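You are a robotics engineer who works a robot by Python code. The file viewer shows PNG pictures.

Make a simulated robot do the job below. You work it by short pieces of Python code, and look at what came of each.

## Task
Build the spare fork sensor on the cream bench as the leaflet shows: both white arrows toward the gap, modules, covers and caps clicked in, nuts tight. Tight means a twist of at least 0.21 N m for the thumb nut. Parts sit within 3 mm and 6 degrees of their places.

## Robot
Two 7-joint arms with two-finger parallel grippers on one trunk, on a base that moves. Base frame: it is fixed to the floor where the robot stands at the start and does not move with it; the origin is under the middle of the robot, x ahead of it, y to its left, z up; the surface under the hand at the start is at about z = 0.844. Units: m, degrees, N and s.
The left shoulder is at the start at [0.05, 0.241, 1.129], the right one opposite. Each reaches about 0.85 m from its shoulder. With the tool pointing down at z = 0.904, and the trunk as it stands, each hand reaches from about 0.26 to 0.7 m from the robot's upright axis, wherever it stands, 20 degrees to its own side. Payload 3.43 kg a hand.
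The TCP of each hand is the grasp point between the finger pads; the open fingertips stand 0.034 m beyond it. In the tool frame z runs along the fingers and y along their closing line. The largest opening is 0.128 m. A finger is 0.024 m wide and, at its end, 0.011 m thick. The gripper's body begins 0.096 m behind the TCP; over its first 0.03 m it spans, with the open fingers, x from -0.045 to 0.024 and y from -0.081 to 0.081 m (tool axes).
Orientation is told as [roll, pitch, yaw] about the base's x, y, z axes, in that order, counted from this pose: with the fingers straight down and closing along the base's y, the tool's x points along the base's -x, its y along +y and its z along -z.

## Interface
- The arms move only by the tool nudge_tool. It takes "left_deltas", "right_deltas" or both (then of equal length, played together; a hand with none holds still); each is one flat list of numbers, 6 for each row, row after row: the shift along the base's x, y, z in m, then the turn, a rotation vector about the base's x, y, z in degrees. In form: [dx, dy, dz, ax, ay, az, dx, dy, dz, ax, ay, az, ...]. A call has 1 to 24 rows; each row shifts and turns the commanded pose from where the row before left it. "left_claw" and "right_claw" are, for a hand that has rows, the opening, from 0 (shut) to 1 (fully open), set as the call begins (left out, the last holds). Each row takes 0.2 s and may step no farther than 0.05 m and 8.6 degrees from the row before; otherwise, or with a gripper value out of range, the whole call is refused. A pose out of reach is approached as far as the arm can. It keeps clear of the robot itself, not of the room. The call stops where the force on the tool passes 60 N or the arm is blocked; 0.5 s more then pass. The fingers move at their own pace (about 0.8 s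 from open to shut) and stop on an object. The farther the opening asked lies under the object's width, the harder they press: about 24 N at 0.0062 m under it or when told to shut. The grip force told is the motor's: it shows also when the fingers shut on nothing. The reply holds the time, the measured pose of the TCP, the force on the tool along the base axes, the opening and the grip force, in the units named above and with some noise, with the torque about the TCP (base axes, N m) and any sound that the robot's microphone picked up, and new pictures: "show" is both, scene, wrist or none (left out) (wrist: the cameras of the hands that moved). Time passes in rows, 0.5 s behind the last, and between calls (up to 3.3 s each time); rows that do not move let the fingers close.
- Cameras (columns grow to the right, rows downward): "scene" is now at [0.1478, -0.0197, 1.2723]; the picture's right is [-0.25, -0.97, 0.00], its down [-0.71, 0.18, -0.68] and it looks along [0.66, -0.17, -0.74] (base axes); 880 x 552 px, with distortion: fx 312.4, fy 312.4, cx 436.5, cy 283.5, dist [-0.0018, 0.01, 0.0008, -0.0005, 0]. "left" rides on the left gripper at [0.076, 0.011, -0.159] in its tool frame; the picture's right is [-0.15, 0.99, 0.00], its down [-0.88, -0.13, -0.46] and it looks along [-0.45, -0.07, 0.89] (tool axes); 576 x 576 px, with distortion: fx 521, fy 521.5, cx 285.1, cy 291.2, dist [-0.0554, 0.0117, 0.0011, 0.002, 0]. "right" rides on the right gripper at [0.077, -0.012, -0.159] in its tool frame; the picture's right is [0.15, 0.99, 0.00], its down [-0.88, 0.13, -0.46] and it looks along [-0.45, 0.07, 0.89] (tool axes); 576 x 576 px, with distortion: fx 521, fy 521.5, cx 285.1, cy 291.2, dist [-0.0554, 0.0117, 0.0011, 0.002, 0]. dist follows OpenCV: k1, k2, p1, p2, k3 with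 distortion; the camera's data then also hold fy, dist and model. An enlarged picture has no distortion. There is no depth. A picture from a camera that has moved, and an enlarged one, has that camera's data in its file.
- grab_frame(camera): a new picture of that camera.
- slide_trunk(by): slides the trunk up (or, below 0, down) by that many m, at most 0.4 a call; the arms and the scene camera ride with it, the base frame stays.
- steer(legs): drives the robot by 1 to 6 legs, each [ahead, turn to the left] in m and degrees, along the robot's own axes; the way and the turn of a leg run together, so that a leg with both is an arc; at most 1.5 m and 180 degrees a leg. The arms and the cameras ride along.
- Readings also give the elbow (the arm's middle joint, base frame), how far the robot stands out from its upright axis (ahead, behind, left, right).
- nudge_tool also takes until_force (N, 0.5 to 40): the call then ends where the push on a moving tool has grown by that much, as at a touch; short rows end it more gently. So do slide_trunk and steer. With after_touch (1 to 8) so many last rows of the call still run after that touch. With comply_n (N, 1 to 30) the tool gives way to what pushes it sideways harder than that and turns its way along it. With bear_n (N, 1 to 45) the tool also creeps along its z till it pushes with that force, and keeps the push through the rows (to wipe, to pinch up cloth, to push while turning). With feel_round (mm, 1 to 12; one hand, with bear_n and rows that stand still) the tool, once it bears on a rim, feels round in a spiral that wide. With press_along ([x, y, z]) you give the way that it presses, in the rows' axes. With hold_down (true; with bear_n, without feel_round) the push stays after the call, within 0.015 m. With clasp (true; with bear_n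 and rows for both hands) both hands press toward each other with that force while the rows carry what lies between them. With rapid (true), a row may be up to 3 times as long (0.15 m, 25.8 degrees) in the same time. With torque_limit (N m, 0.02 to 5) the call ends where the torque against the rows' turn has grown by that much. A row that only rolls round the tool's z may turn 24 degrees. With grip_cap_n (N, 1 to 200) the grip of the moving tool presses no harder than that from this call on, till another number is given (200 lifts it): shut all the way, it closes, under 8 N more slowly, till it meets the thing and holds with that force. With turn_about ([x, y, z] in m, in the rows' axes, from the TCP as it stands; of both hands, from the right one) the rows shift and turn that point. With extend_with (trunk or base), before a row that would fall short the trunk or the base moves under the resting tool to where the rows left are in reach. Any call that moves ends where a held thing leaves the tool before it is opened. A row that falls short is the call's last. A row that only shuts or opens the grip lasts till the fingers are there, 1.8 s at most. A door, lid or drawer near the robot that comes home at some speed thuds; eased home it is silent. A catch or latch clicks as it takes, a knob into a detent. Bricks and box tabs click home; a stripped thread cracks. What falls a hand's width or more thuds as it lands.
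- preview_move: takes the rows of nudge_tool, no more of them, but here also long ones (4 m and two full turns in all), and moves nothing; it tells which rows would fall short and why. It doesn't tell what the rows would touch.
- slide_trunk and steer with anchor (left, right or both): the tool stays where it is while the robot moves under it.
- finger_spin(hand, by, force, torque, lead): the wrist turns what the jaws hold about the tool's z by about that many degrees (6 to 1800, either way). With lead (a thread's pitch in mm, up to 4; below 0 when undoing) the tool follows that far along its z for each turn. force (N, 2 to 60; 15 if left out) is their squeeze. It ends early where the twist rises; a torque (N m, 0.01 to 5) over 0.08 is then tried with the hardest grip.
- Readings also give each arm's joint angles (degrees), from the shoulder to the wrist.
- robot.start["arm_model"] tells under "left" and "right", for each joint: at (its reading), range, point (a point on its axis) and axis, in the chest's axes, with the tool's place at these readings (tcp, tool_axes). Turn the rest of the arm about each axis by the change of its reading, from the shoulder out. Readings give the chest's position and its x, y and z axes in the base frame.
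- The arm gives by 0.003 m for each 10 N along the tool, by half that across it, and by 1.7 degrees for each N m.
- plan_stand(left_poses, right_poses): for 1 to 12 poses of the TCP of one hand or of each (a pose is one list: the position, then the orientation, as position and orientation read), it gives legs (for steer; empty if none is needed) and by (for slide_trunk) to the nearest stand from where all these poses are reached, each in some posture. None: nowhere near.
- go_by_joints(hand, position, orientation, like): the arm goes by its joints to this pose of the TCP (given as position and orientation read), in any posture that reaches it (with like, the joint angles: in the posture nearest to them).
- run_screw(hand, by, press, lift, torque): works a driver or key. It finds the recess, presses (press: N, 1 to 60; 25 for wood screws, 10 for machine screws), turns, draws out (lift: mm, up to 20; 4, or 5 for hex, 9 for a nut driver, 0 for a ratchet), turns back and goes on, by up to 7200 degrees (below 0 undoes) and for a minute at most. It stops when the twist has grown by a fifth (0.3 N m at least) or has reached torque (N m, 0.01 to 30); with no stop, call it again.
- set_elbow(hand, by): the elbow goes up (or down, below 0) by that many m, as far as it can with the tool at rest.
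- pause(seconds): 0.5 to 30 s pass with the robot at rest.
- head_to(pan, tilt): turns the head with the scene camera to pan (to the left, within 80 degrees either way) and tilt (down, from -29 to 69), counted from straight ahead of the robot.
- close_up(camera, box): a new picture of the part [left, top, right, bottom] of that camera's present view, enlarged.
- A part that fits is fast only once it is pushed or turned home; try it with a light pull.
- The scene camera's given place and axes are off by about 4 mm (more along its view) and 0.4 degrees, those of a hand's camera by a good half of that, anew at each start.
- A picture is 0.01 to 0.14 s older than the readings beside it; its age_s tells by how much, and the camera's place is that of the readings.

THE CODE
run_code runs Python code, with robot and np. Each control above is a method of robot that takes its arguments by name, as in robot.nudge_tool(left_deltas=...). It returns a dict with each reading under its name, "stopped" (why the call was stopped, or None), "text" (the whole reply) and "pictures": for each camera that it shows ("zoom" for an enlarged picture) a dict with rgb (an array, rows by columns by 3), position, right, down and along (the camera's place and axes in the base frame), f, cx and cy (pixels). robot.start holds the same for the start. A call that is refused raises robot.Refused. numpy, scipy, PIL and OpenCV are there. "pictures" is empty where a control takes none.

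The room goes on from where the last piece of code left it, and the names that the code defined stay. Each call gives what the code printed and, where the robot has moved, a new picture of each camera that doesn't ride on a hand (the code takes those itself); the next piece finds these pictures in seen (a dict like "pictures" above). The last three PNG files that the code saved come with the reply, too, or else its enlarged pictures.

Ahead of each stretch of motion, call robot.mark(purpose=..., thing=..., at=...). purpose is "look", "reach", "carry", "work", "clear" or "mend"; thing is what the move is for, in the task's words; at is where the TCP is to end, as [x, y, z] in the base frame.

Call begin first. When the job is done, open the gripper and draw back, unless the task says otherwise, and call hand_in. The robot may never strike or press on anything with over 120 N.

Request:
begin()

```text
The code runs in /workdir/runs/start0.
clock: 0.0
left_position: [0.4908, 0.2256, 1.12]
left_orientation: [0.0, 0.1, 0.1]
left_wrist_force: [1.1, 0.6, -0.3]
left_ft_torque: [-0.02, 0.02, -0.02]
left_width: 0.128
left_finger_force: 0.1
left_joint angles: [111.5, 36.4, -80.9, 78.7, -76.1, 114.4, -133.2]
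left_elbow: [0.2914, 0.4088, 1.2268]
right_position: [0.4698, -0.1942, 1.0643]
right_orientation: [-0.1, 0.1, -0.1]
right_wrist_force: [0.7, -0.6, 0.2]
right_ft_torque: [0.03, 0.01, -0.02]
right_width: 0.1282
right_finger_force: 0.1
right_joint angles: [107.4, 38.6, -83.2, 91.1, -75.5, 107.2, -124.4]
right_elbow: [0.292, -0.4178, 1.2077]
trunk travel left (down, up): [-0.3, 0.101]
robot x, y, heading: [-0.0014, 0.0001, 0.1]
stands out: [0.54, 0.28, 0.477, 0.485]
chest position: [0.0, 0.0, 1.1285]
chest axes: [[1.0, 0.0, 0.0], [0.0, 1.0, 0.0], [0.0, 0.0, 1.0]]
head pan, tilt: [-14.2, 47.4]
at 0 s; pictures: scene
```

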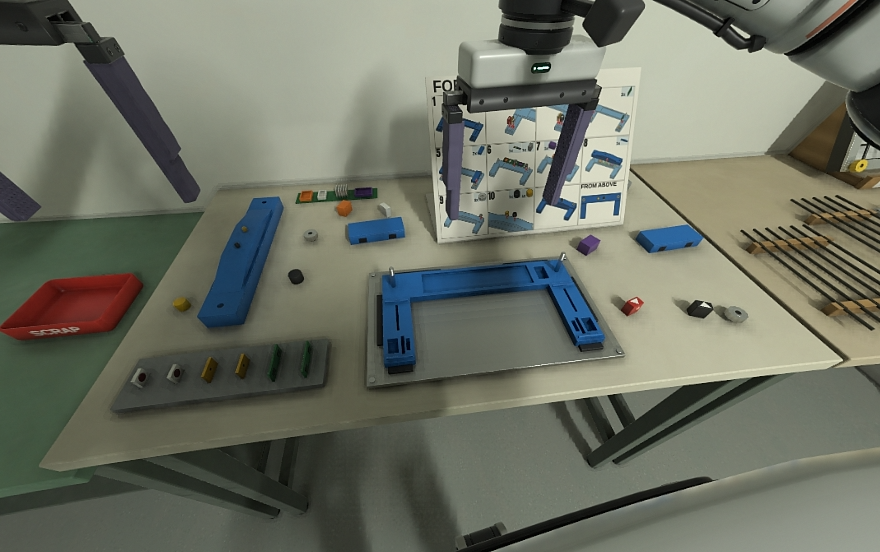

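```python
import json
print({k:v for k,v in robot.start.items() if k not in('pictures','text')})
from PIL import Image
def save(p,name):
    Image.fromarray(p['rgb']).save(name)
r=robot.close_up(camera='scene',box=[420,60,650,250]); save(r['pictures']['zoom'],'a.png')
print(r['text']); print({k:v for k,v in r['pictures']['zoom'].items() if k!='rgb'}, r['pictures']['zoom']['rgb'].shape)
r=robot.grab_frame(camera='right'); save(r['pictures']['right'],'b.png')
print({k:v for k,v in r['pictures']['right'].items() if k!='rgb'})
r=robot.grab_frame(camera='left'); save(r['pictures']['left'],'c.png')
```

```text
{'stopped': None, 'clock': 0.0, 'left_position': [0.4908, 0.2256, 1.12], 'left_orientation': [0.0, 0.1, 0.1], 'left_wrist_force': [1.1, 0.6, -0.3], 'left_ft_torque': [-0.02, 0.02, -0.02], 'left_width': 0.128, 'left_finger_force': 0.1, 'left_joint angles': [111.5, 36.4, -80.9, 78.7, -76.1, 114.4, -133.2], 'left_elbow': [0.2914, 0.4088, 1.2268], 'right_position': [0.4698, -0.1942, 1.0643], 'right_orientation': [-0.1, 0.1, -0.1], 'right_wrist_force': [0.7, -0.6, 0.2], 'right_ft_torque': [0.03, 0.01, -0.02], 'right_width': 0.1282, 'right_finger_force': 0.1, 'right_joint angles': [107.4, 38.6, -83.2, 91.1, -75.5, 107.2, -124.4], 'right_elbow': [0.292, -0.4178, 1.2077], 'trunk travel left (down, up)': [-0.3, 0.101], 'robot x, y, heading': [-0.0014, 0.0001, 0.1], 'stands out': [0.54, 0.28, 0.477, 0.485], 'chest position': [0.0, 0.0, 1.1285], 'chest axes': [[1.0, 0.0, 0.0], [0.0, 1.0, 0.0], [0.0, 0.0, 1.0]], 'head pan, tilt': [-14.2, 47.4], 'arm_model': {'left': {'at': [111.51, 36.44, -80.88, 78.73, -76.1, 114.39, -133.21], 'range': [[-66.0, 170.0], [-23.0, 147.0], [-147.0, 147.0], [2.0, 144.0], [-164.0, 164.0], [-115.0, 115.0], [-172.0, 172.0]], 'point': [[0.05, 0.1768, 0.0],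 [0.05, 0.2412, 0.0], [0.1196, 0.2964, 0.0274], [0.2918, 0.4094, 0.0987], [0.3645, 0.3605, 0.1427], [0.4918, 0.2253, 0.227], [0.4918, 0.2253, 0.172]], 'axis': [[0.0, -1.0, 0.0], [-0.3667, 0.0, 0.9303], [-0.7484, -0.594, -0.295], [0.4496, -0.1275, -0.8841], [-0.6244, 0.6629, -0.4131], [0.7281, 0.6855, -0.0003], [0.0001, 0.0004, 1.0]], 'slides': [False, False, False, False, False, False, False], 'tcp': [0.4918, 0.2252, -0.009], 'tool_axes': [[-1.0, -0.0012, 0.0001], [-0.0012, 1.0, -0.0004], [-0.0001, -0.0004, -1.0]]}, 'right': {'at': [107.39, 38.62, -83.17, 91.14, -75.47, 107.19, -124.38], 'range': [[-66.0, 170.0], [-23.0, 147.0], [-147.0, 147.0], [2.0, 144.0], [-164.0, 164.0], [-115.0, 115.0], [-172.0, 172.0]], 'point': [[0.05, -0.1767, 0.0], [0.05, -0.2411, 0.0], [0.1193, -0.2992, 0.0217], [0.2922, -0.4191, 0.0784], [0.3593, -0.3557, 0.1114], [0.4696, -0.1949, 0.1714], [0.4696, -0.195, 0.1164]], 'axis': [[0.0, -1.0, 0.0], [0.2989, 0.0, -0.9543], [0.7455, -0.6242, 0.2336], [-0.3677, -0.093, 0.9253], [0.5408, 0.788, 0.2941], [-0.8246, 0.5658, 0.0004], [-0.0011, -0.001, -1.0]], 'slides': [False, False, False, False, False, False, False], 'tcp': [0.4694, -0.1951, -0.0646], 'tool_axes': [[-1.0, 0.0014, 0.0011], [0.0014, 1.0, -0.001], [-0.0011, -0.001, -1.0]]}}}
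2.89 times; it has an f, cx and cy of its own
{'position': array([ 0.1478, -0.0197,  1.2723]), 'right': array([-0.2458, -0.9693,  0.    ]), 'down': array([-0.7133,  0.1809, -0.6771]), 'along': array([ 0.6563, -0.1665, -0.7359]), 'f': 901.6, 'cx': 155.7, 'cy': 644.9, 'age_s': 0.023} (548, 880, 3)
{'position': array([ 0.3906, -0.2064,  1.2224]), 'right': array([-0.146 ,  0.9893, -0.0011]), 'down': array([0.881 , 0.1305, 0.4547]), 'along': array([ 0.45  ,  0.0653, -0.8906]), 'f': 521.0, 'cx': 285.1, 'cy': 291.2, 'fy': 521.5, 'dist': array([-0.0554,  0.0117,  0.0011,  0.002 ,  0.    ]), 'model': 'radial', 'age_s': 0.027}
at 0 s; pictures: a.png, b.png, c.png
```

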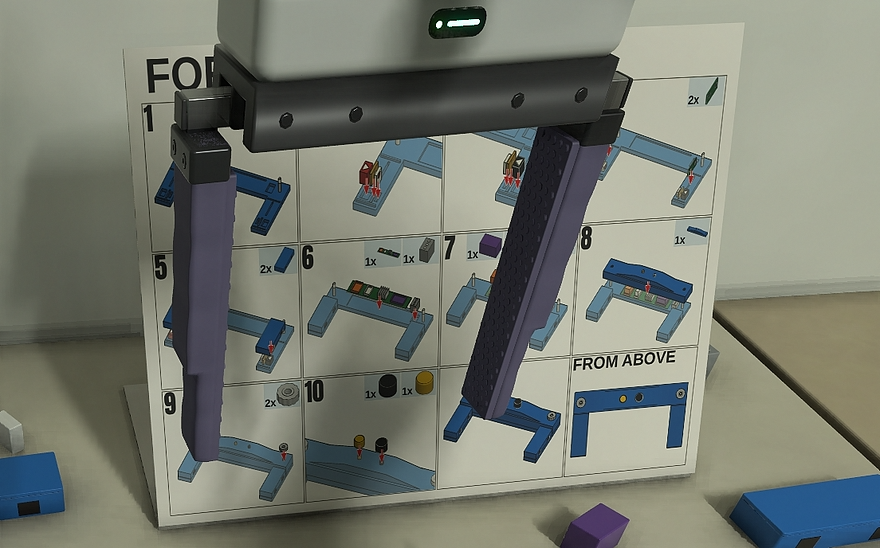

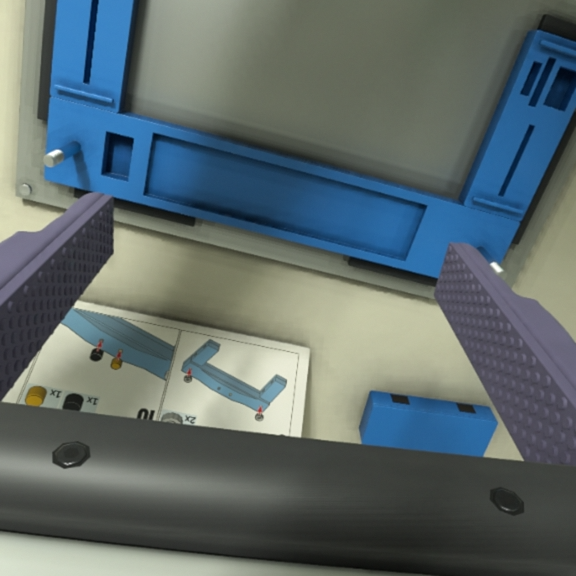

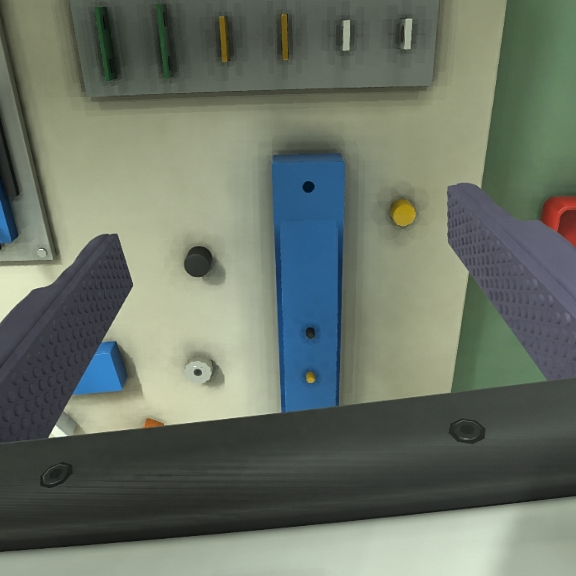

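```python
def zoom(cam,box,name=None):
    r=robot.close_up(camera=cam,box=box); p=r['pictures']['zoom']
    if name: save(p,name)
    return p
Z={}
Z['tray']=zoom('scene',[105,300,345,430],'a.png')
Z['fork']=zoom('scene',[355,230,640,400],'b.png')
Z['back']=zoom('scene',[250,170,430,290],'c.png')
```

```text
at 0 s; pictures: a.png, b.png, c.png
```

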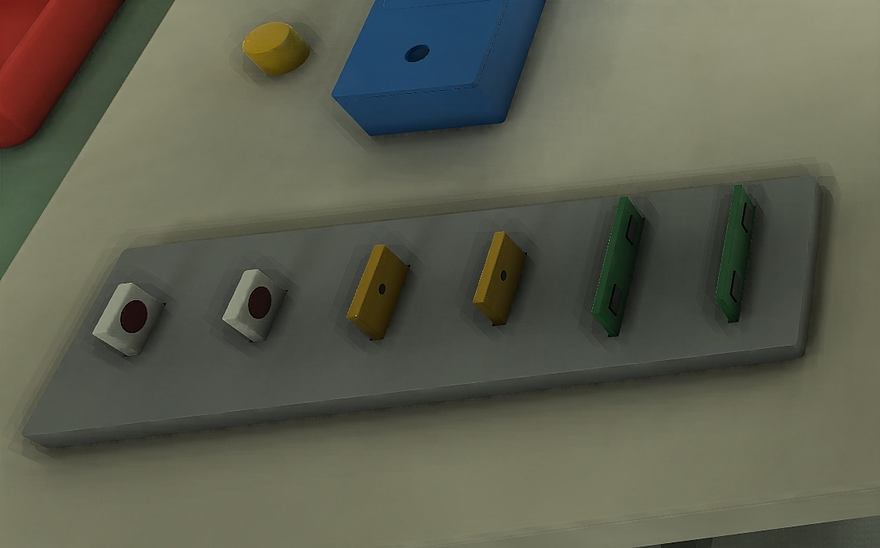

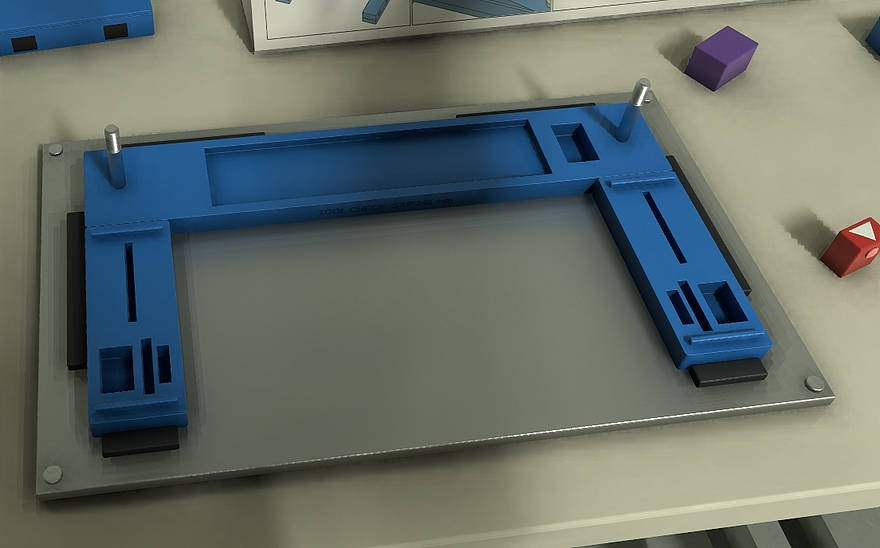

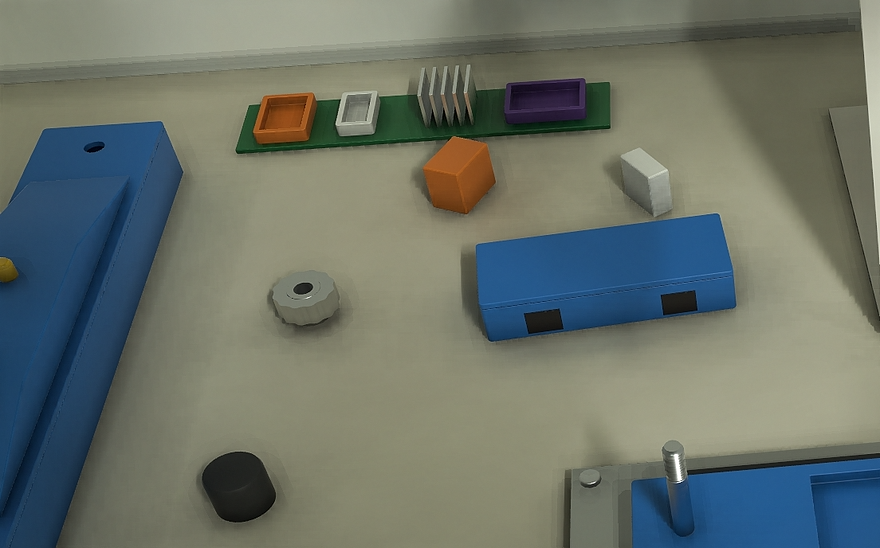

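```python
Z['right']=zoom('scene',[565,210,765,335],'a.png')
Z['cover']=zoom('scene',[150,185,330,335],'b.png')
Z['tray2']=zoom('scene',[120,335,260,405],'c.png')
```

```text
at 0 s; pictures: a.png, b.png, c.png
```

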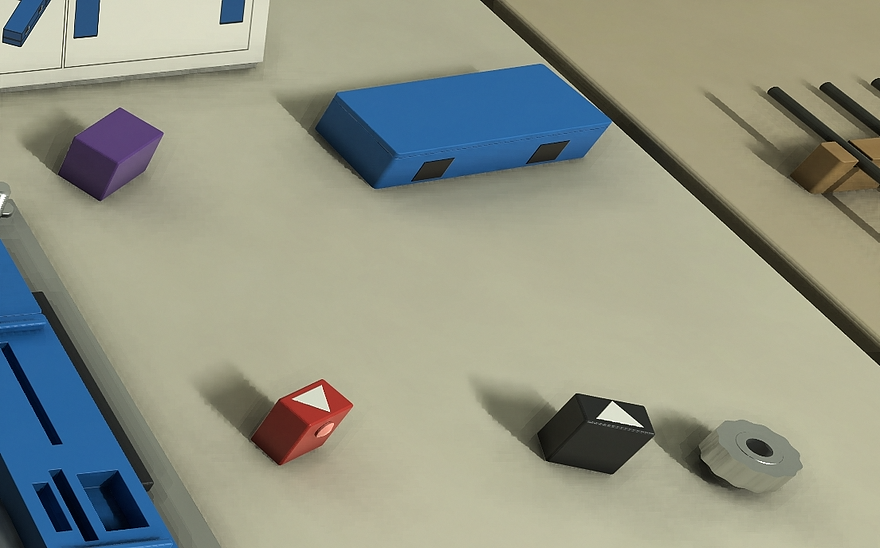

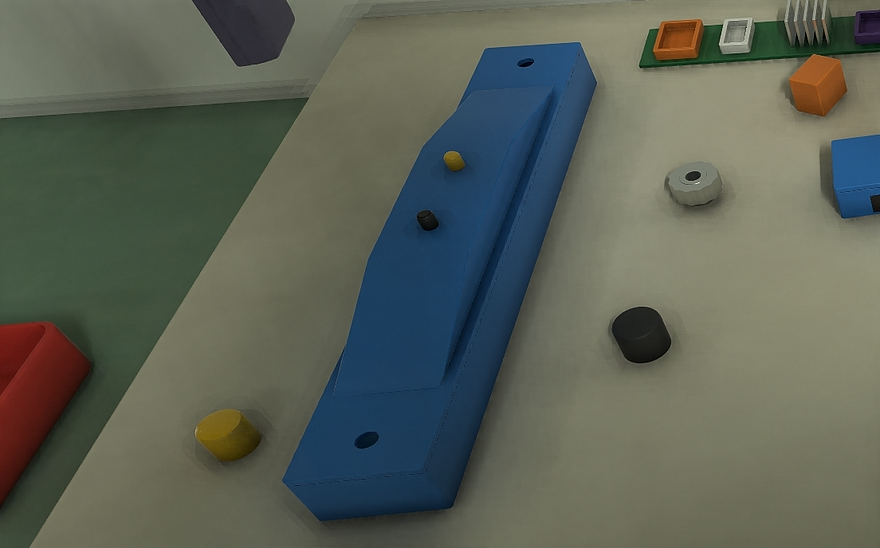

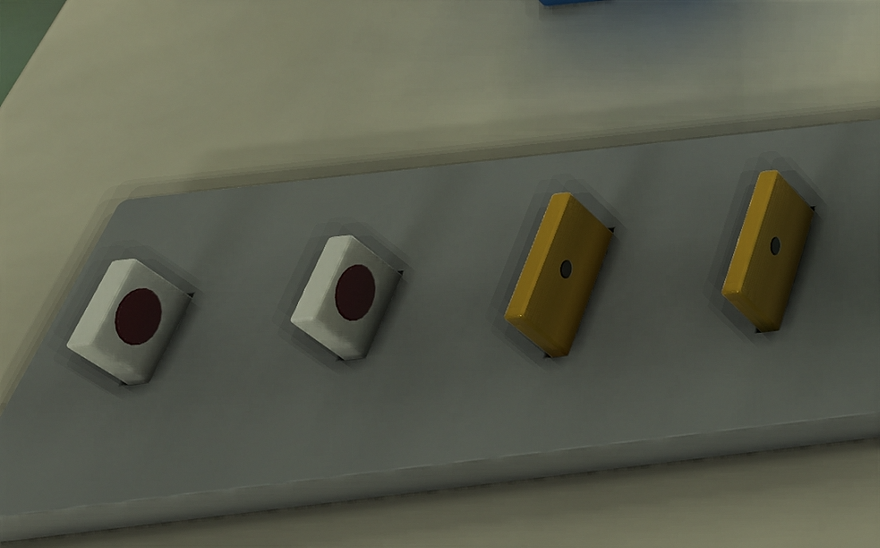

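```python
import cv2
from scipy.spatial.transform import Rotation as Rot
np.set_printoptions(precision=4,suppress=True,linewidth=150)
def ray(p,u,v):
    f=p['f']; fy=p.get('fy',f)
    if 'dist' in p and p['dist'] is not None:
        K=np.array([[f,0,p['cx']],[0,fy,p['cy']],[0,0,1.]])
        x,y=cv2.undistortPoints(np.array([[[u,v]]],float),K,np.array(p['dist'],float))[0,0]
    else:
        x,y=(u-p['cx'])/f,(v-p['cy'])/fy
    d=np.array(p['right'])*x+np.array(p['down'])*y+np.array(p['along'])
    return np.array(p['position']),d/np.linalg.norm(d)
def onz(p,u,v,z):
    o,d=ray(p,u,v); return o+d*(z-o[2])/d[2]
def proj(p,X):
    X=np.atleast_2d(X)-np.array(p['position'])
    c=np.stack([X@np.array(p['right']),X@np.array(p['down']),X@np.array(p['along'])],1)
    x=c[:,0]/c[:,2]; y=c[:,1]/c[:,2]
    if 'dist' in p and p['dist'] is not None:
        k1,k2,p1,p2,k3=p['dist']; r2=x*x+y*y; g=1+k1*r2+k2*r2**2+k3*r2**3
        x,y=x*g+2*p1*x*y+p2*(r2+2*x*x), y*g+p1*(r2+2*y*y)+2*p2*x*y
    return np.stack([p['f']*x+p['cx'],p.get('fy',p['f'])*y+p['cy']],1)
def tri(*obs):
    A=np.zeros((3,3)); b=np.zeros(3); R=[]
    for p,u,v in obs:
        o,d=ray(p,u,v); M=np.eye(3)-np.outer(d,d); A+=M; b+=M@o; R.append((o,M))
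    X=np.linalg.solve(A,b)
    return X,[round(float(np.linalg.norm(M@(X-o)))*1000,2) for o,M in R]
S0=robot.start['pictures']['scene']
R0=robot.grab_frame(camera='right')['pictures']['right']
L0=robot.grab_frame(camera='left')['pictures']['left']
for n,(u,v) in dict(red=(632,308),black=(699,311),nutR=(735,316),covR=(669,243),purple=(587,247),covL=(376,235),orange=(344,210),white=(384,212),nutL=(311,237),capK=(296,278),capY=(181,305),board=(337,196),leafL=(437,243),leafR=(623,225),tbl1=(40,466),tbl2=(843,365),tbl3=(215,190),tbl4=(632,166),plate1=(368,388),plate2=(625,354),plate3=(368,273)).items():
    print(n,onz(S0,u,v,0.844))
print(tri((Z['fork'],112,130),(R0,497,267)))
print(tri((Z['fork'],643,84),(R0,52,159)))
print(tri((Z['fork'],206,149),(R0,406,261)))
print(tri((Z['fork'],529,121),(R0,144,192)))
print(tri((Z['back'],303,288),(L0,198,372)))
print(tri((Z['cover'],366,439),(L0,308,187)))
print(tri((Z['back'],591,477),(L0,42,252)))
```

```text
red [ 0.3904 -0.4318  0.844 ]
black [ 0.3569 -0.5386  0.844 ]
nutR [ 0.3336 -0.5882  0.844 ]
covR [ 0.5221 -0.6217  0.844 ]
purple [ 0.5531 -0.4469  0.844 ]
covL [ 0.701  -0.0244  0.844 ]
orange [0.8142 0.0382 0.844 ]
white [ 0.7826 -0.0529  0.844 ]
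nutL [0.7287 0.1124 0.844 ]
capK [0.609  0.1376 0.844 ]
capY [0.5903 0.3281 0.844 ]
board [0.8807 0.052  0.844 ]
leafL [ 0.6424 -0.1463  0.844 ]
leafR [ 0.6003 -0.5679  0.844 ]
tbl1 [0.3606 0.4118 0.844 ]
tbl2 [ 0.2248 -0.6582  0.844 ]
tbl3 [0.9854 0.3533 0.844 ]
tbl4 [ 0.8341 -0.7684  0.844 ]
plate1 [0.3578 0.0276 0.844 ]
plate2 [ 0.3153 -0.3622  0.844 ]
plate3 [0.5888 0.0043 0.844 ]
(array([ 0.5147, -0.0418,  0.9105]), [6.49, 6.49])
(array([ 0.4809, -0.3318,  0.9138]), [3.42, 3.42])
(array([ 0.534 , -0.0927,  0.8677]), [2.97, 2.97])
(array([ 0.5087, -0.2866,  0.8691]), [3.63, 3.63])
(array([0.699 , 0.1076, 0.8719]), [4.19, 4.19])
(array([0.5294, 0.2362, 0.8859]), [2.33, 2.33])
(array([ 0.5594, -0.0034,  0.8628]), [3.75, 3.75])
at 0 s; pictures: none, as the robot has not moved
```

```python
p=Z['right']
def height(p,bot,top,z0):
    B=onz(p,*bot,z0); o,d=ray(p,*top)
    t=((B[:2]-o[:2])@d[:2])/(d[:2]@d[:2]); return B,(o+t*d)[2]-z0
print(height(p,(281,465),(310,427),0.844), height(p,(612,474),(655,433),0.844), height(p,(100,201),(122,157),0.844), height(p,(375,189),(395,155),0.844))
def quad(p,pts,z):
    P=np.array([onz(p,u,v,z) for u,v in pts]); 
    print('centre',P.mean(0))
    for i in range(len(P)):
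        e=P[(i+1)%len(P)]-P[i]; print('  ',P[i],'len %.1f ang %.1f'%(np.linalg.norm(e)*1000,np.degrees(np.arctan2(e[1],e[0]))))
    return P
quad(p,[(279,400),(323,379),(353,404),(310,427)],0.868)
quad(p,[(577,393),(642,401),(655,433),(586,423)],0.868)
quad(Z['fork'],[(85,151),(640,98),(772,346),(90,424)],0.87)
```

```text
(array([ 0.3772, -0.4128,  0.844 ]), np.float64(0.02386628612517716)) (array([ 0.3421, -0.5338,  0.844 ]), np.float64(0.025559842130118526)) (array([ 0.5293, -0.4297,  0.844 ]), np.float64(0.02677748650484013)) (array([ 0.5051, -0.5588,  0.844 ]), np.float64(0.02017112794891618))
centre [ 0.3867 -0.423   0.868 ]
   [ 0.3912 -0.41    0.868 ] len 23.8 ang -78.1
   [ 0.3961 -0.4332  0.868 ] len 13.8 ang -168.5
   [ 0.3826 -0.436   0.868 ] len 23.9 ang 103.5
   [ 0.377  -0.4128  0.868 ] len 14.5 ang 11.2
centre [ 0.3547 -0.5292  0.868 ]
   [ 0.3662 -0.5229  0.868 ] len 22.9 ang -114.2
   [ 0.3568 -0.5437  0.868 ] len 16.0 ang 150.3
   [ 0.3429 -0.5358  0.868 ] len 23.6 ang 64.1
   [ 0.3532 -0.5146  0.868 ] len 15.4 ang -32.4
centre [ 0.4434 -0.1776  0.87  ]
   [ 0.5504 -0.022   0.87  ] len 338.0 ang -96.5
   [ 0.512  -0.3578  0.87  ] len 178.7 ang 170.9
   [ 0.3356 -0.3295  0.87  ] len 330.9 ang 83.0
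   [ 0.3757 -0.0011  0.87  ] len 176.0 ang -6.8
at 0 s; pictures: none, as the robot has not moved
```

```python
for i in range(4):
    r=robot.grab_frame(camera='right'); p=r['pictures']['right']; print([k for k in r.keys()], p['position'],p['along'],p['right'])
print(r['text'])
for nm,kw in dict(
  red=dict(right_poses=[[0.387,-0.423,0.89,0,0,-78],[0.37,-0.02,0.91,0,0,-7]]),
  black=dict(right_poses=[[0.355,-0.53,0.89,0,0,-115],[0.35,-0.32,0.91,0,0,-7]]),
  lens=dict(left_poses=[[0.43,0.30,0.89,0,0,83],[0.35,-0.30,0.91,0,0,83]]),
  board=dict(left_poses=[[0.87,0.05,0.88,0,0,83],[0.51,-0.19,0.90,0,0,83]]),
  covR=dict(right_poses=[[0.52,-0.62,0.88,0,0,-97],[0.4,-0.32,0.90,0,0,-7]]),
  ).items():
    print(nm,robot.plan_stand(**kw)['text'])
```

```text
['stopped', 'text', 'taken', 'pictures'] [ 0.3906 -0.2064  1.2224] [ 0.45    0.0653 -0.8906] [-0.146   0.9893 -0.0011]
['stopped', 'text', 'taken', 'pictures'] [ 0.3906 -0.2064  1.2224] [ 0.45    0.0653 -0.8906] [-0.146   0.9893 -0.0011]
['stopped', 'text', 'taken', 'pictures'] [ 0.3906 -0.2064  1.2224] [ 0.45    0.0653 -0.8906] [-0.146   0.9893 -0.0011]
['stopped', 'text', 'taken', 'pictures'] [ 0.3906 -0.2064  1.2224] [ 0.45    0.0653 -0.8906] [-0.146   0.9893 -0.0011]
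taken
red legs: []
by: 0.0
black legs: []
by: 0.0
lens legs: [[0.0, -63.4], [0.1677, 0.0], [0.0, 63.4]]
by: 0.0
board legs: [[0.0, 45.0], [0.2121, 0.0], [0.0, -135.0]]
by: -0.1
covR legs: [[0.0, -63.4], [0.1677, 0.0], [0.0, 63.4]]
by: 0.0
at 0 s; pictures: scene
```

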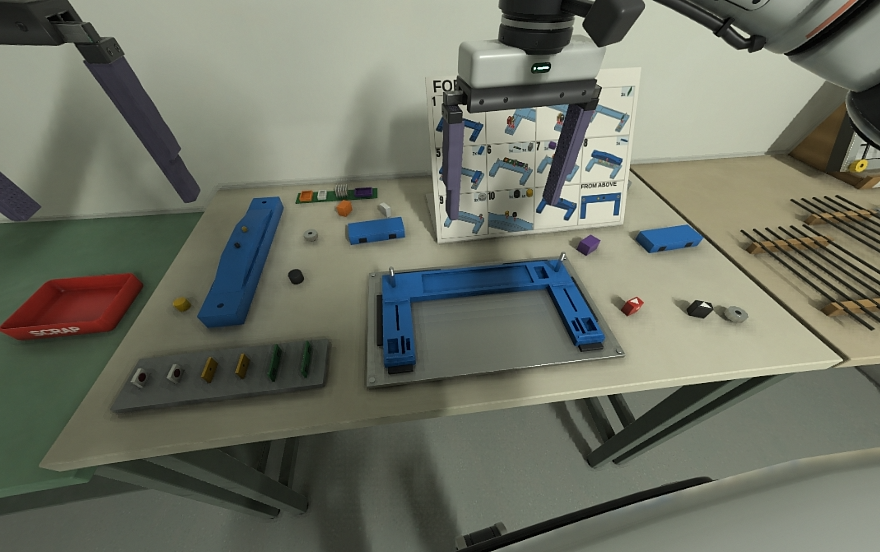

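```python
RT0=np.diag([-1.,1,-1])
ST=dict(robot.start)
def upd(r):
    for k,v in r.items():
        if k not in('pictures',): ST[k]=v
    return r
def pose(h):
    return np.array(ST[h+'_position'],float), Rot.from_euler('xyz',ST[h+'_orientation'],degrees=True)
def brief(r,h=None):
    for hh in ([h] if h else ['left','right']):
        print(hh,'p',ST[hh+'_position'],'o',ST[hh+'_orientation'],'F',ST[hh+'_wrist_force'],'T',ST[hh+'_ft_torque'],'w',ST[hh+'_width'],'g',ST[hh+'_finger_force'],'q',ST[hh+'_joint angles'])
    ex=[l for l in r['text'].split('\n') if not any(l.startswith(k) for k in('left_','right_','trunk travel','robot x','stands out','chest','head pan','clock'))]
    print('t',ST['clock'],'stopped:',r['stopped'],ex)
def ori(o):
    return Rot.from_euler('xyz',[0,0,o] if np.isscalar(o) else o,degrees=True)
def path_rows(h,wps,step=0.035,astep=7.5,n=None,rnd=0.0):
    """wps: list of (pos, yaw or [r,p,y] or None). Polyline with rounded corners."""
    p0,R0_=pose(h); P=[p0]; E=[np.array(ST[h+'_orientation'],float)]
    for p,o in wps:
        P.append(np.array(p,float))
        e=E[-1].copy() if o is None else np.array([0,0,o] if np.isscalar(o) else o,float)
        E.append(e)
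    # unwrap start yaw toward tracked yaw
    y0=YAW.get(h,0.); k=round((y0-E[0][2])/360.)*360.; 
    for i,(p,o) in enumerate([(None,None)]+list(wps)):
        if o is None:
            E[i]=E[i-1].copy() if i>0 else E[0]+np.array([0,0,k])
    P=np.array(P);E=np.array(E)
    c=np.r_[0,np.cumsum(np.maximum(np.maximum(np.linalg.norm(np.diff(P,axis=0),axis=1)/step,np.linalg.norm(np.diff(E,axis=0),axis=1)/astep),1e-6))]
    N=n or max(1,int(np.ceil(c[-1]*1.12+0.8)))
    t=np.linspace(0,1,N+1); w=0.35 if N>3 else 0
    s=((1-w)*t+w*(3*t*t-2*t**3))*c[-1]
    X=np.stack([np.interp(s,c,np.c_[P,E][:,j]) for j in range(6)],1)
    rows=[]
    for i in range(N):
        dR=(ori(X[i+1,3:])*ori(X[i,3:]).inv()).as_rotvec(degrees=True)
        rows.append(np.r_[X[i+1,:3]-X[i,:3],dR])
    return np.array(rows),E[-1][2]
YAW={'left':0.,'right':0.}
def go(h,wps,claw=None,step=0.035,astep=7.5,n=None,still=0,quiet=False,**kw):
    rows,y=path_rows(h,wps,step,astep,n)
    if still: rows=np.r_[rows,np.zeros((still,6))]
    for i in range(0,len(rows),24):
        a={h+'_deltas':[float(x) for x in rows[i:i+24].ravel()]}
        if claw is not None: a[h+'_claw']=float(claw)
        r=upd(robot.nudge_tool(**a,**kw))
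        if r['stopped']: break
    YAW[h]=y
    if not quiet: brief(r,h)
    return r
def prev(h,wps,step=0.08,astep=15):
    rows,y=path_rows(h,wps,step,astep)
    print(robot.preview_move(**{h+'_deltas':[float(x) for x in rows.ravel()]})['text'])
PIC={}
def snap(h,name,fn=None):
    p=robot.grab_frame(camera=h)['pictures'][h]
    if h!='scene': p['tcp']=pose(h)[0]; p['ori']=np.array(ST[h+'_orientation'],float)
    p['cam']=h; PIC[name]=p
    if fn: save(p,fn)
    return p
def zm(h,box,name,fn=None):
    p=zoom(h,[int(round(b)) for b in box],fn)
    if h!='scene': p['tcp']=pose(h)[0]; p['ori']=np.array(ST[h+'_orientation'],float)
    p['cam']=h; PIC[name]=p; return p
snap('right','R0'); snap('left','L0')
for i,b in enumerate([[0,0,288,288],[288,0,576,288]]): zm('right',b,'R0_%d'%i)
for i,b in enumerate([[60,0,260,200],[250,0,450,200],[160,140,440,420],[0,160,240,400]]): zm('left',b,'L0_%d'%i)
prev('right',[([0.387,-0.423,0.98],-78)])
robot.mark(purpose='reach',thing='red module',at=[0.387,-0.423,0.89])
go('right',[([0.43,-0.31,1.025],-39)],claw=0.5)
snap('right','R1','a.png')
zm('scene',[420,60,650,250],'leaf','b.png')
```

```text
every row is in reach
right p [0.4291, -0.3117, 1.0245] o [0.0, -0.1, -39.2] F [-0.5, -0.1, 0.0] T [-0.02, -0.03, -0.02] w 0.0643 g 0.1 q [108.6, 60.8, -89.5, 104.1, -77.0, 103.9, -95.9]
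t 1.8 stopped: None ["right joints allow a turn about the tool's z of: [270.0, -70.0]"]
at 2 s; pictures: scene, a.png, b.png
```

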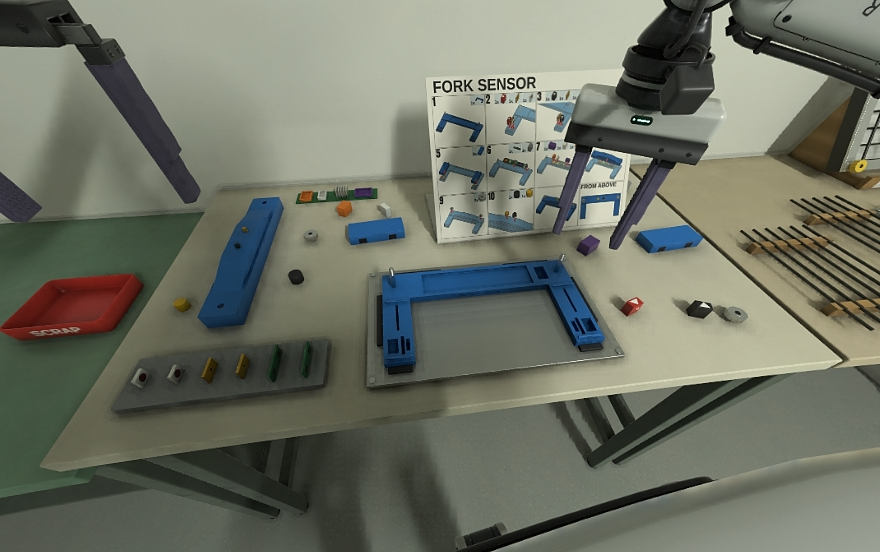

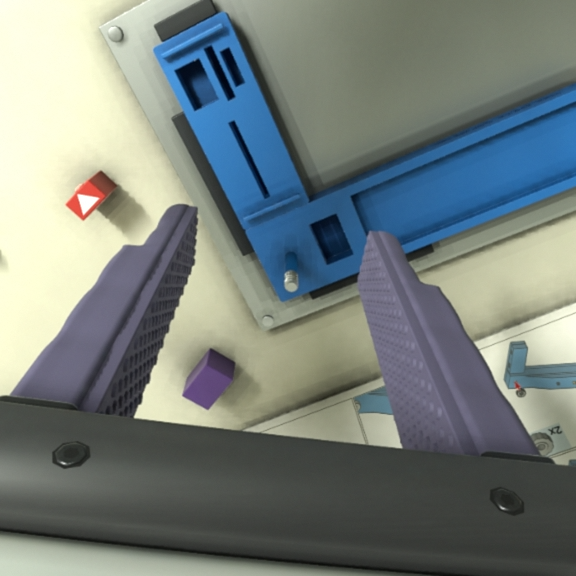

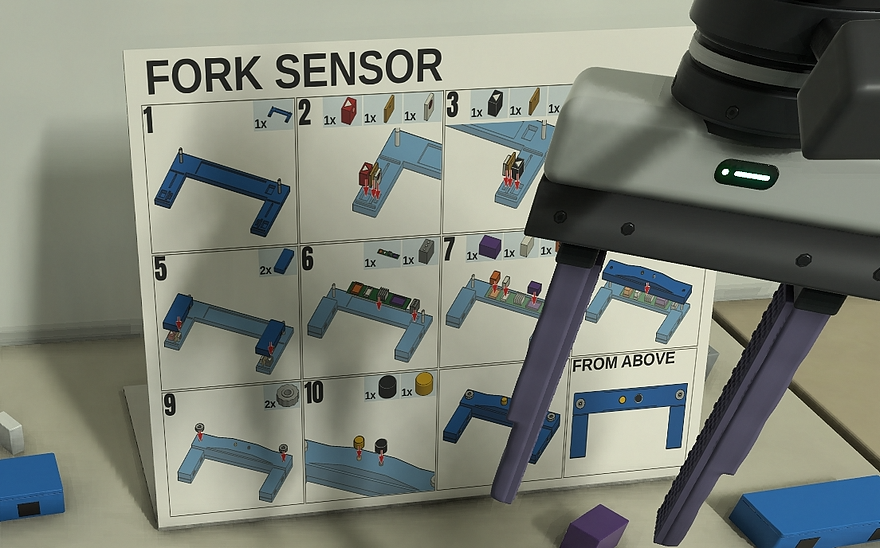

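```python
zm('right',[130,0,290,160],'R1_prong'); zm('right',[40,140,150,250],'R1_red'); zm('right',[220,150,400,330],'R1_back')
go('right',[([0.387,-0.423,0.965],-78)],claw=0.3)
snap('right','R2')
zm('scene',[428,88,540,145],'leaf1','a.png')
zm('scene',[530,82,642,142],'leaf2','b.png')
zm('scene',[430,135,545,198],'leaf3','c.png')
```

```text
right p [0.3877, -0.4201, 0.9649] o [-0.2, -0.1, -77.9] F [0.3, -0.2, -0.1] T [0.0, 0.01, 0.02] w 0.0384 g 0.0 q [103.3, 80.4, -91.6, 108.3, -84.2, 100.4, -73.7]
t 3.7 stopped: None ["right joints allow a turn about the tool's z of: [240.0, -90.0]"]
at 4 s; pictures: scene, a.png, b.png, c.png
```

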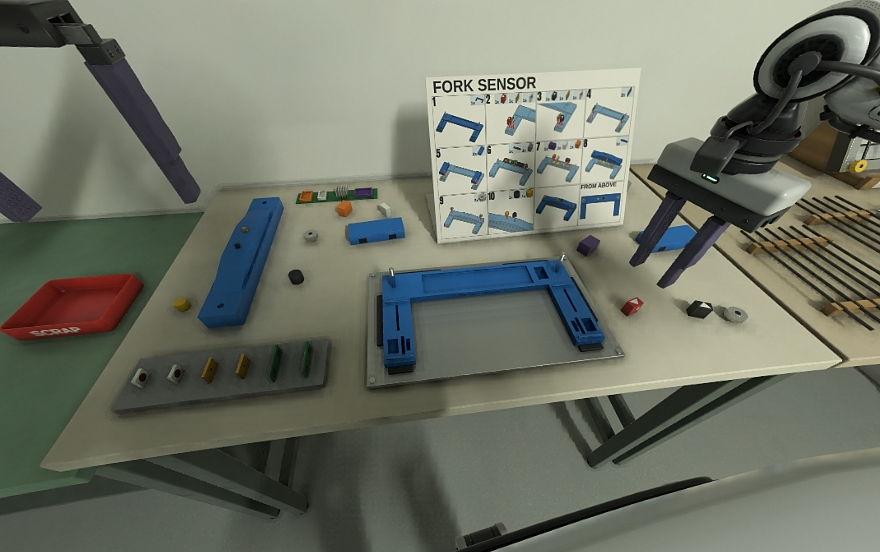

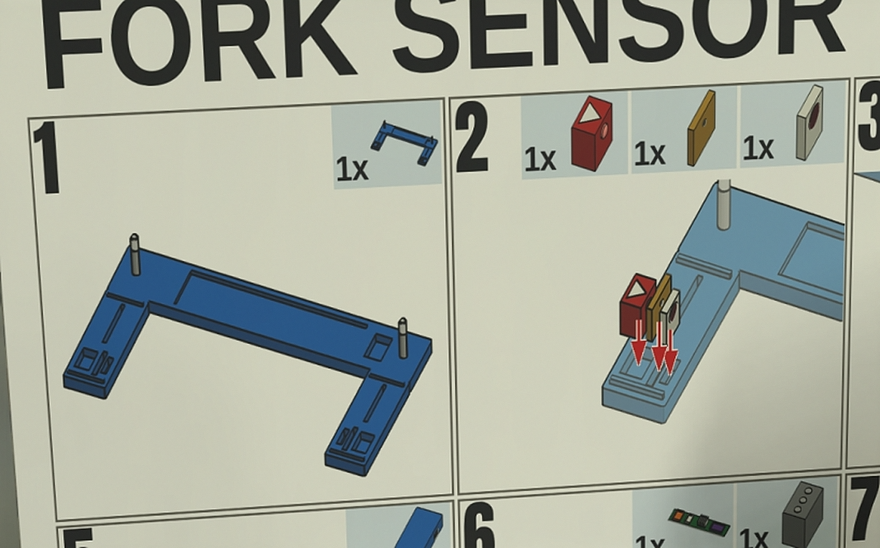

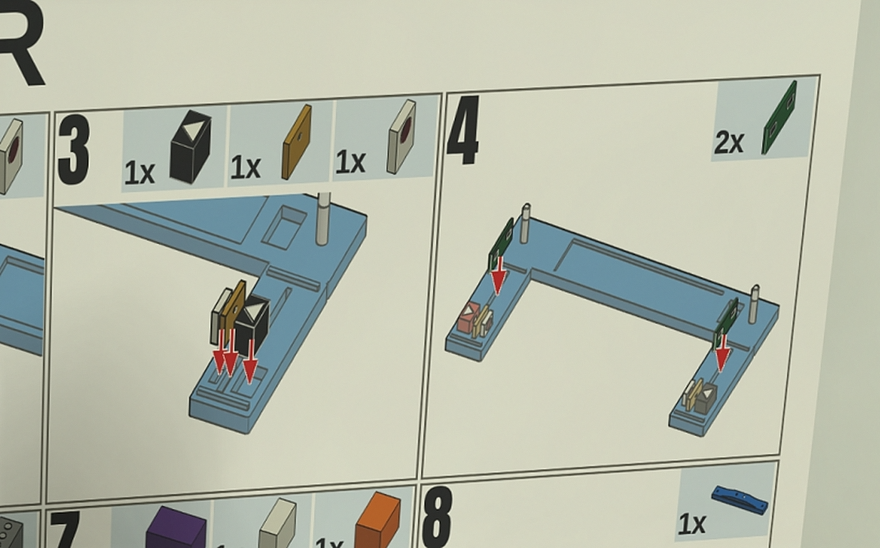

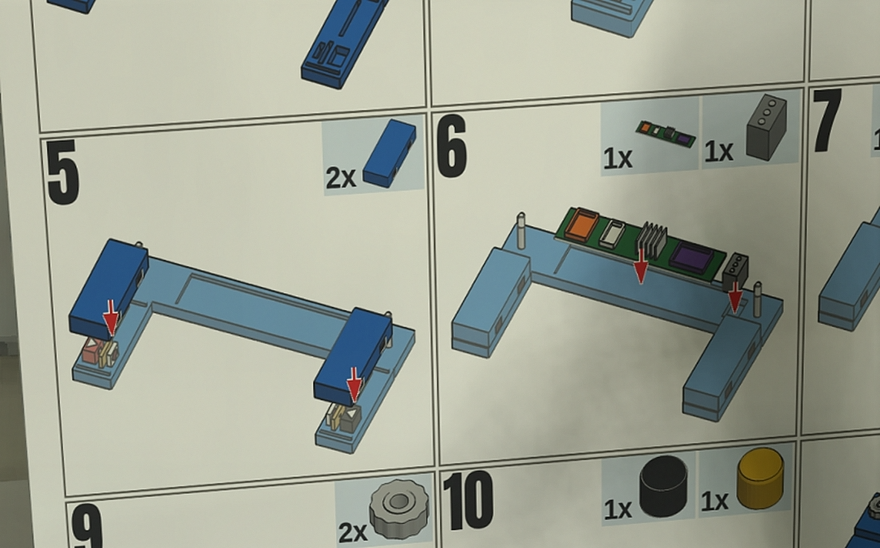

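```python
zm('scene',[530,130,660,200],'leaf4','a.png')
zm('scene',[435,175,630,240],'leaf5','b.png')
save(PIC['R2'],'c.png')
```

```text
at 4 s; pictures: a.png, b.png, c.png
```

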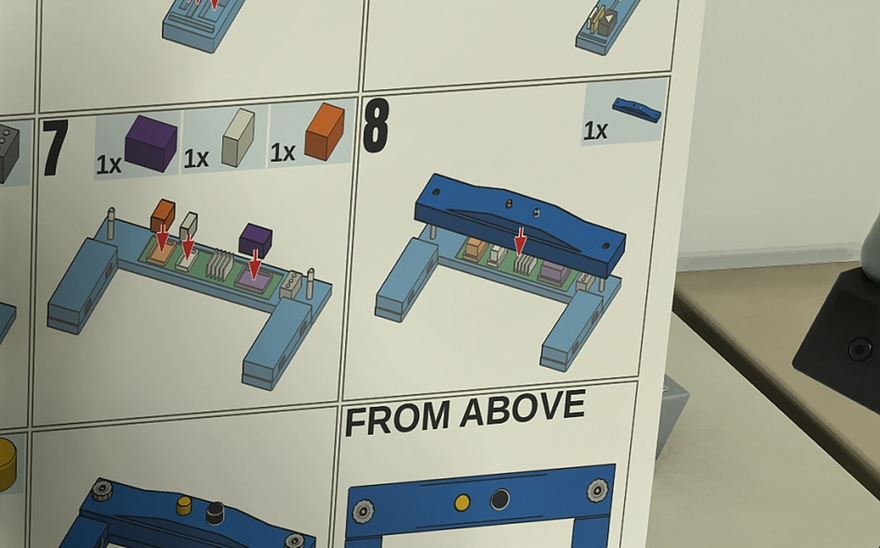

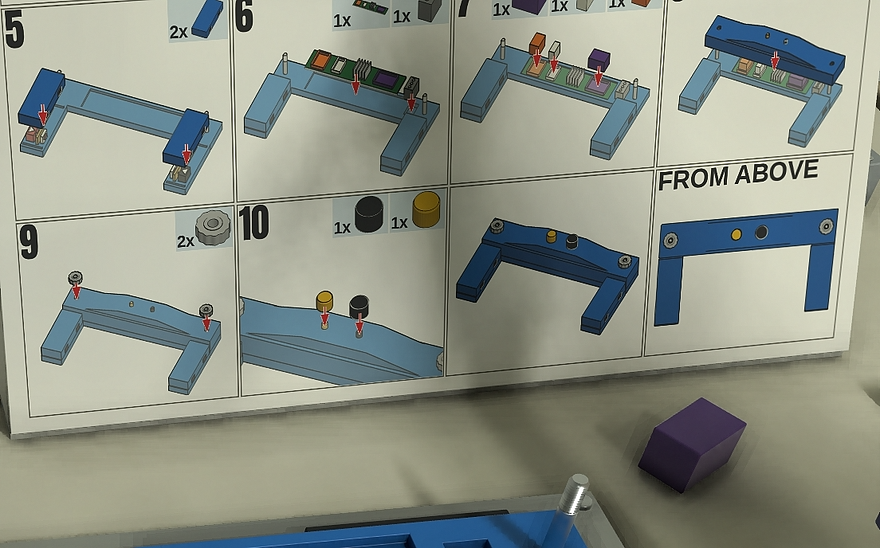

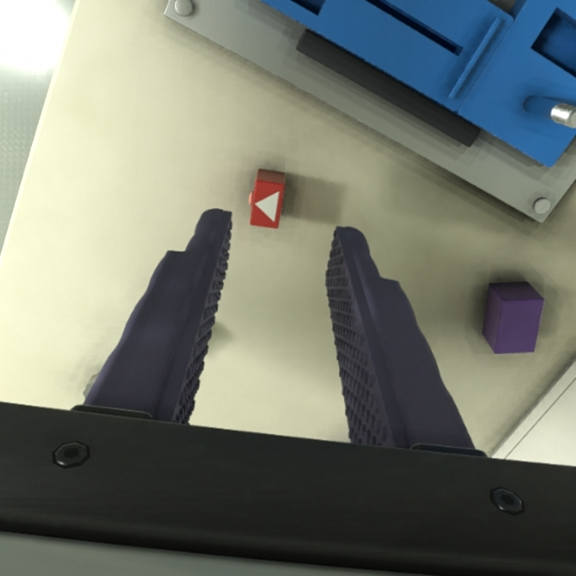

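```python
for n in ['R0','R1','R2','L0']:
    p=PIC[n]; Rt=ori(p['ori']).as_matrix()@RT0
    print(n,Rt.T@(p['position']-p['tcp'])*1000,Rt.T@p['right'],Rt.T@p['along'])
zm('right',[220,150,320,250],'R2_red','a.png')
zm('right',[190,170,390,310],'R2_fing','b.png')
zm('right',[400,0,576,240],'R2_back','c.png')
zm('right',[150,0,350,100],'R2_front')
```

```text
R0 [  79.4544  -12.6139 -157.9398] [ 0.1477  0.989  -0.0004] [-0.4514  0.0676  0.8897]
R1 [  77.8291  -13.2465 -158.7361] [ 0.1461  0.9893 -0.0015] [-0.4505  0.0679  0.8902]
R2 [  74.8829  -11.9511 -158.2902] [0.1466 0.9892 0.0004] [-0.45    0.0664  0.8906]
L0 [  75.7588   11.1318 -159.268 ] [-0.1481  0.9889 -0.0005] [-0.4519 -0.0673  0.8895]
at 4 s; pictures: a.png, b.png, c.png
```

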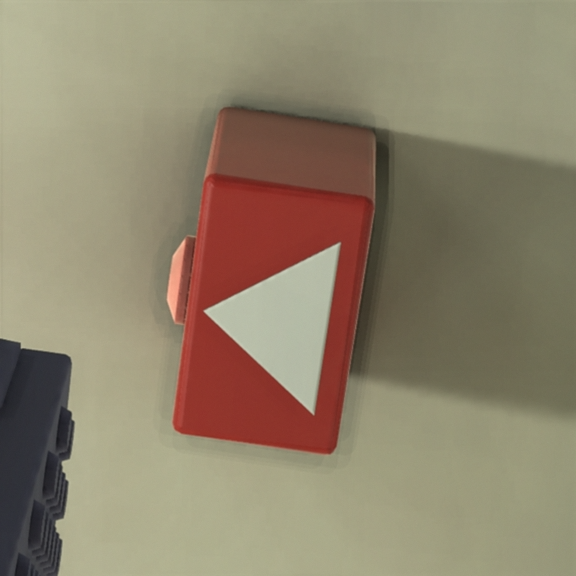

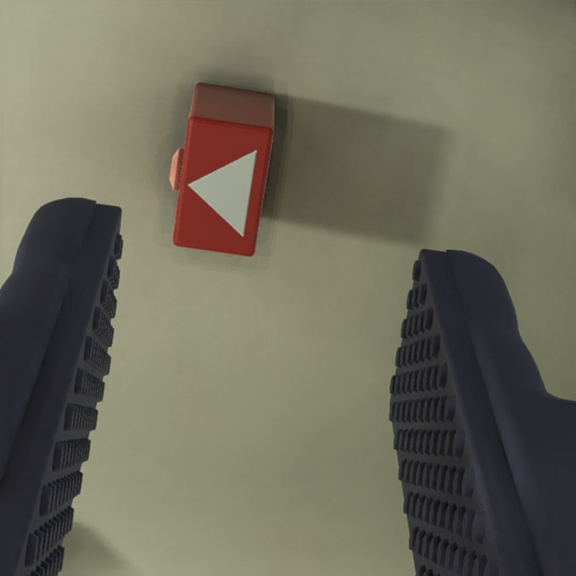

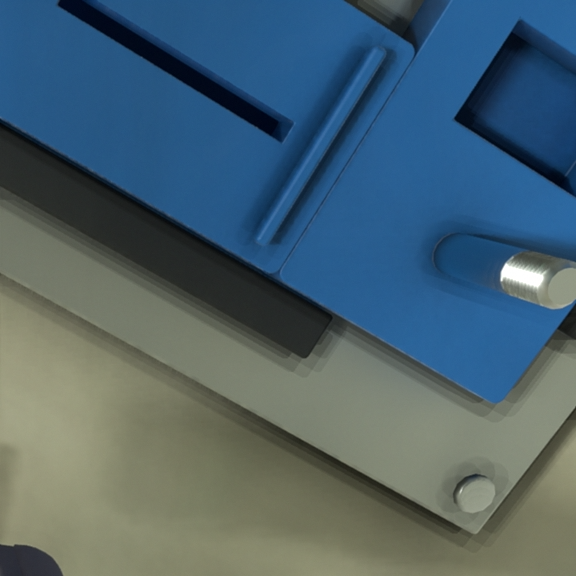

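```python
for i in range(3):
    r=upd(robot.pause(seconds=0.5)); p=robot.grab_frame(camera='right')['pictures']['right']; q=robot.grab_frame(camera='left')['pictures']['left']; s=robot.grab_frame(camera='scene')['pictures']['scene']
    print(r['right_position'],r['right_orientation'],r['left_position'],r['robot x, y, heading'],r['chest position'],p['position'],p['right'],q['position'],s['position'],r['right_joint angles'])
print(PIC['R2']['position'],PIC['L0']['position'],S0['position'])
print(repr(p['position'][0]),repr(p['right'][0]))
```

```text
[0.3877, -0.4201, 0.965] [-0.2, -0.1, -77.7] [0.4908, 0.2256, 1.12] [-0.0014, 0.0001, 0.1] [-0.0004, -0.0002, 1.13] [ 0.3605 -0.3489  1.1232] [ 0.9357  0.3529 -0.0041] [0.4153 0.2366 1.2794] [ 0.1478 -0.0197  1.2732] [103.3, 80.4, -91.6, 108.4, -84.3, 100.4, -73.8]
[0.3877, -0.42, 0.9649] [-0.2, -0.1, -77.7] [0.4908, 0.2256, 1.12] [-0.0014, 0.0001, 0.1] [-0.0004, -0.0002, 1.13] [ 0.3605 -0.3489  1.1231] [ 0.9356  0.3532 -0.0043] [0.4153 0.2366 1.2794] [ 0.1478 -0.0197  1.2732] [103.3, 80.3, -91.6, 108.4, -84.3, 100.4, -73.8]
[0.3877, -0.42, 0.965] [-0.2, -0.1, -77.7] [0.4908, 0.2256, 1.12] [-0.0014, 0.0001, 0.1] [-0.0004, -0.0002, 1.13] [ 0.3606 -0.3489  1.1232] [ 0.9356  0.3532 -0.0043] [0.4153 0.2366 1.2794] [ 0.1478 -0.0197  1.2732] [103.3, 80.3, -91.6, 108.4, -84.3, 100.4, -73.8]
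[ 0.3608 -0.349   1.1231] [0.4153 0.2366 1.2794] [ 0.1478 -0.0197  1.2723]
np.float64(0.3606) np.float64(0.9356)
at 5 s; pictures: scene
```

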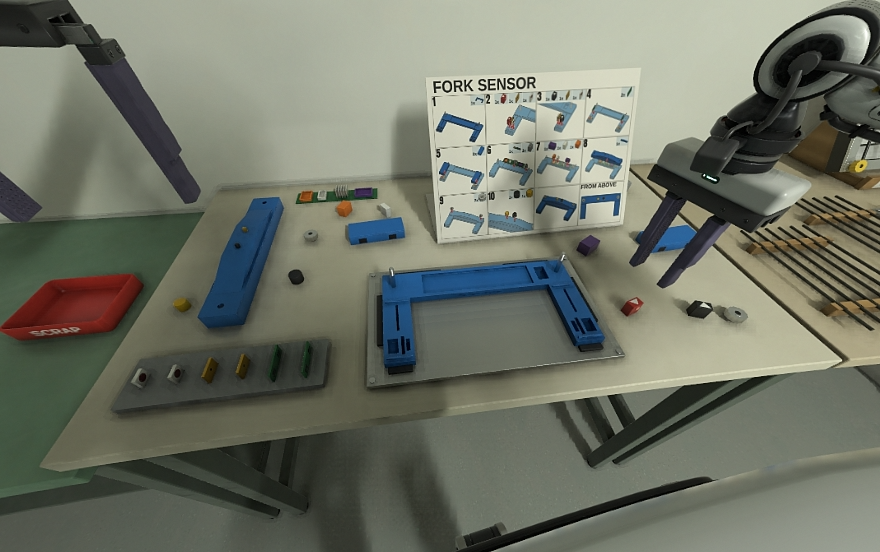

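```python
def show(name,fn,scale=1.5,pts=None,lines=None):
    p=PIC[name] if isinstance(name,str) else name
    im=cv2.resize(p['rgb'],None,fx=scale,fy=scale,interpolation=cv2.INTER_CUBIC)
    if lines is not None:
        for a,b in lines:
            T=np.linspace(0,1,8)[:,None]; uv=(proj(p,np.array(a)*(1-T)+np.array(b)*T)+0.5)*scale-0.5
            cv2.polylines(im,[np.round(uv*16).astype(np.int32)],False,(255,255,0),1,cv2.LINE_AA,4)
    if pts is not None:
        for u,v in (proj(p,pts)+0.5)*scale-0.5:
            cv2.drawMarker(im,(int(round(u)),int(round(v))),(255,0,255),cv2.MARKER_CROSS,9,1)
    Image.fromarray(im).save(fn)
show('R1_prong','a.png',1); show('R1_back','b.png',1); show('R0_1','c.png',1)
```

```text
at 5 s; pictures: a.png, b.png, c.png
```

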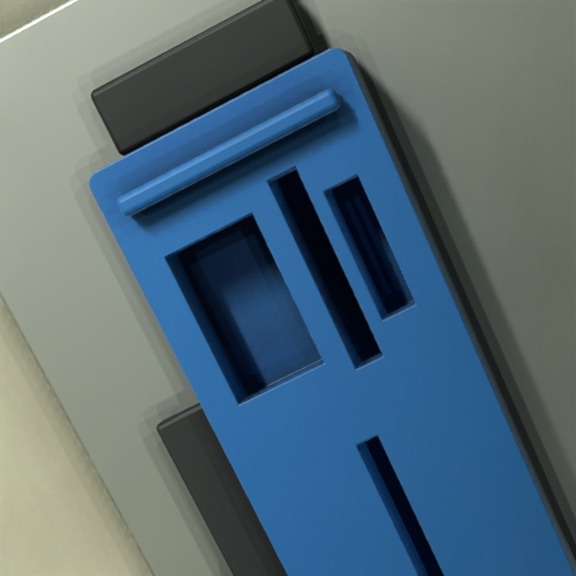

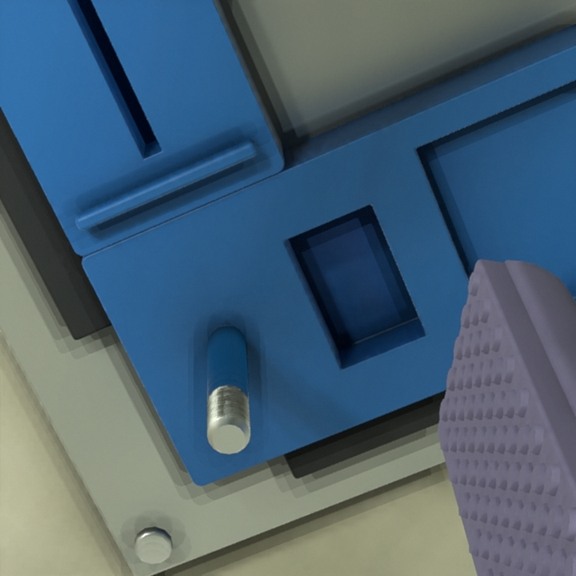

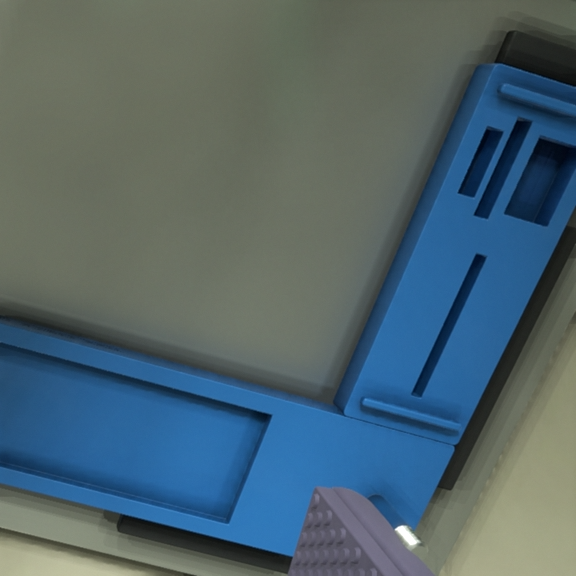

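```python
show('R0_0','a.png',1); show('R1_red','b.png',1); zm('scene',[372,265,452,380],'S_left','c.png'); print(PIC['S_left']['rgb'].shape)
```

```text
(548, 880, 3)
at 5 s; pictures: a.png, b.png, c.png
```

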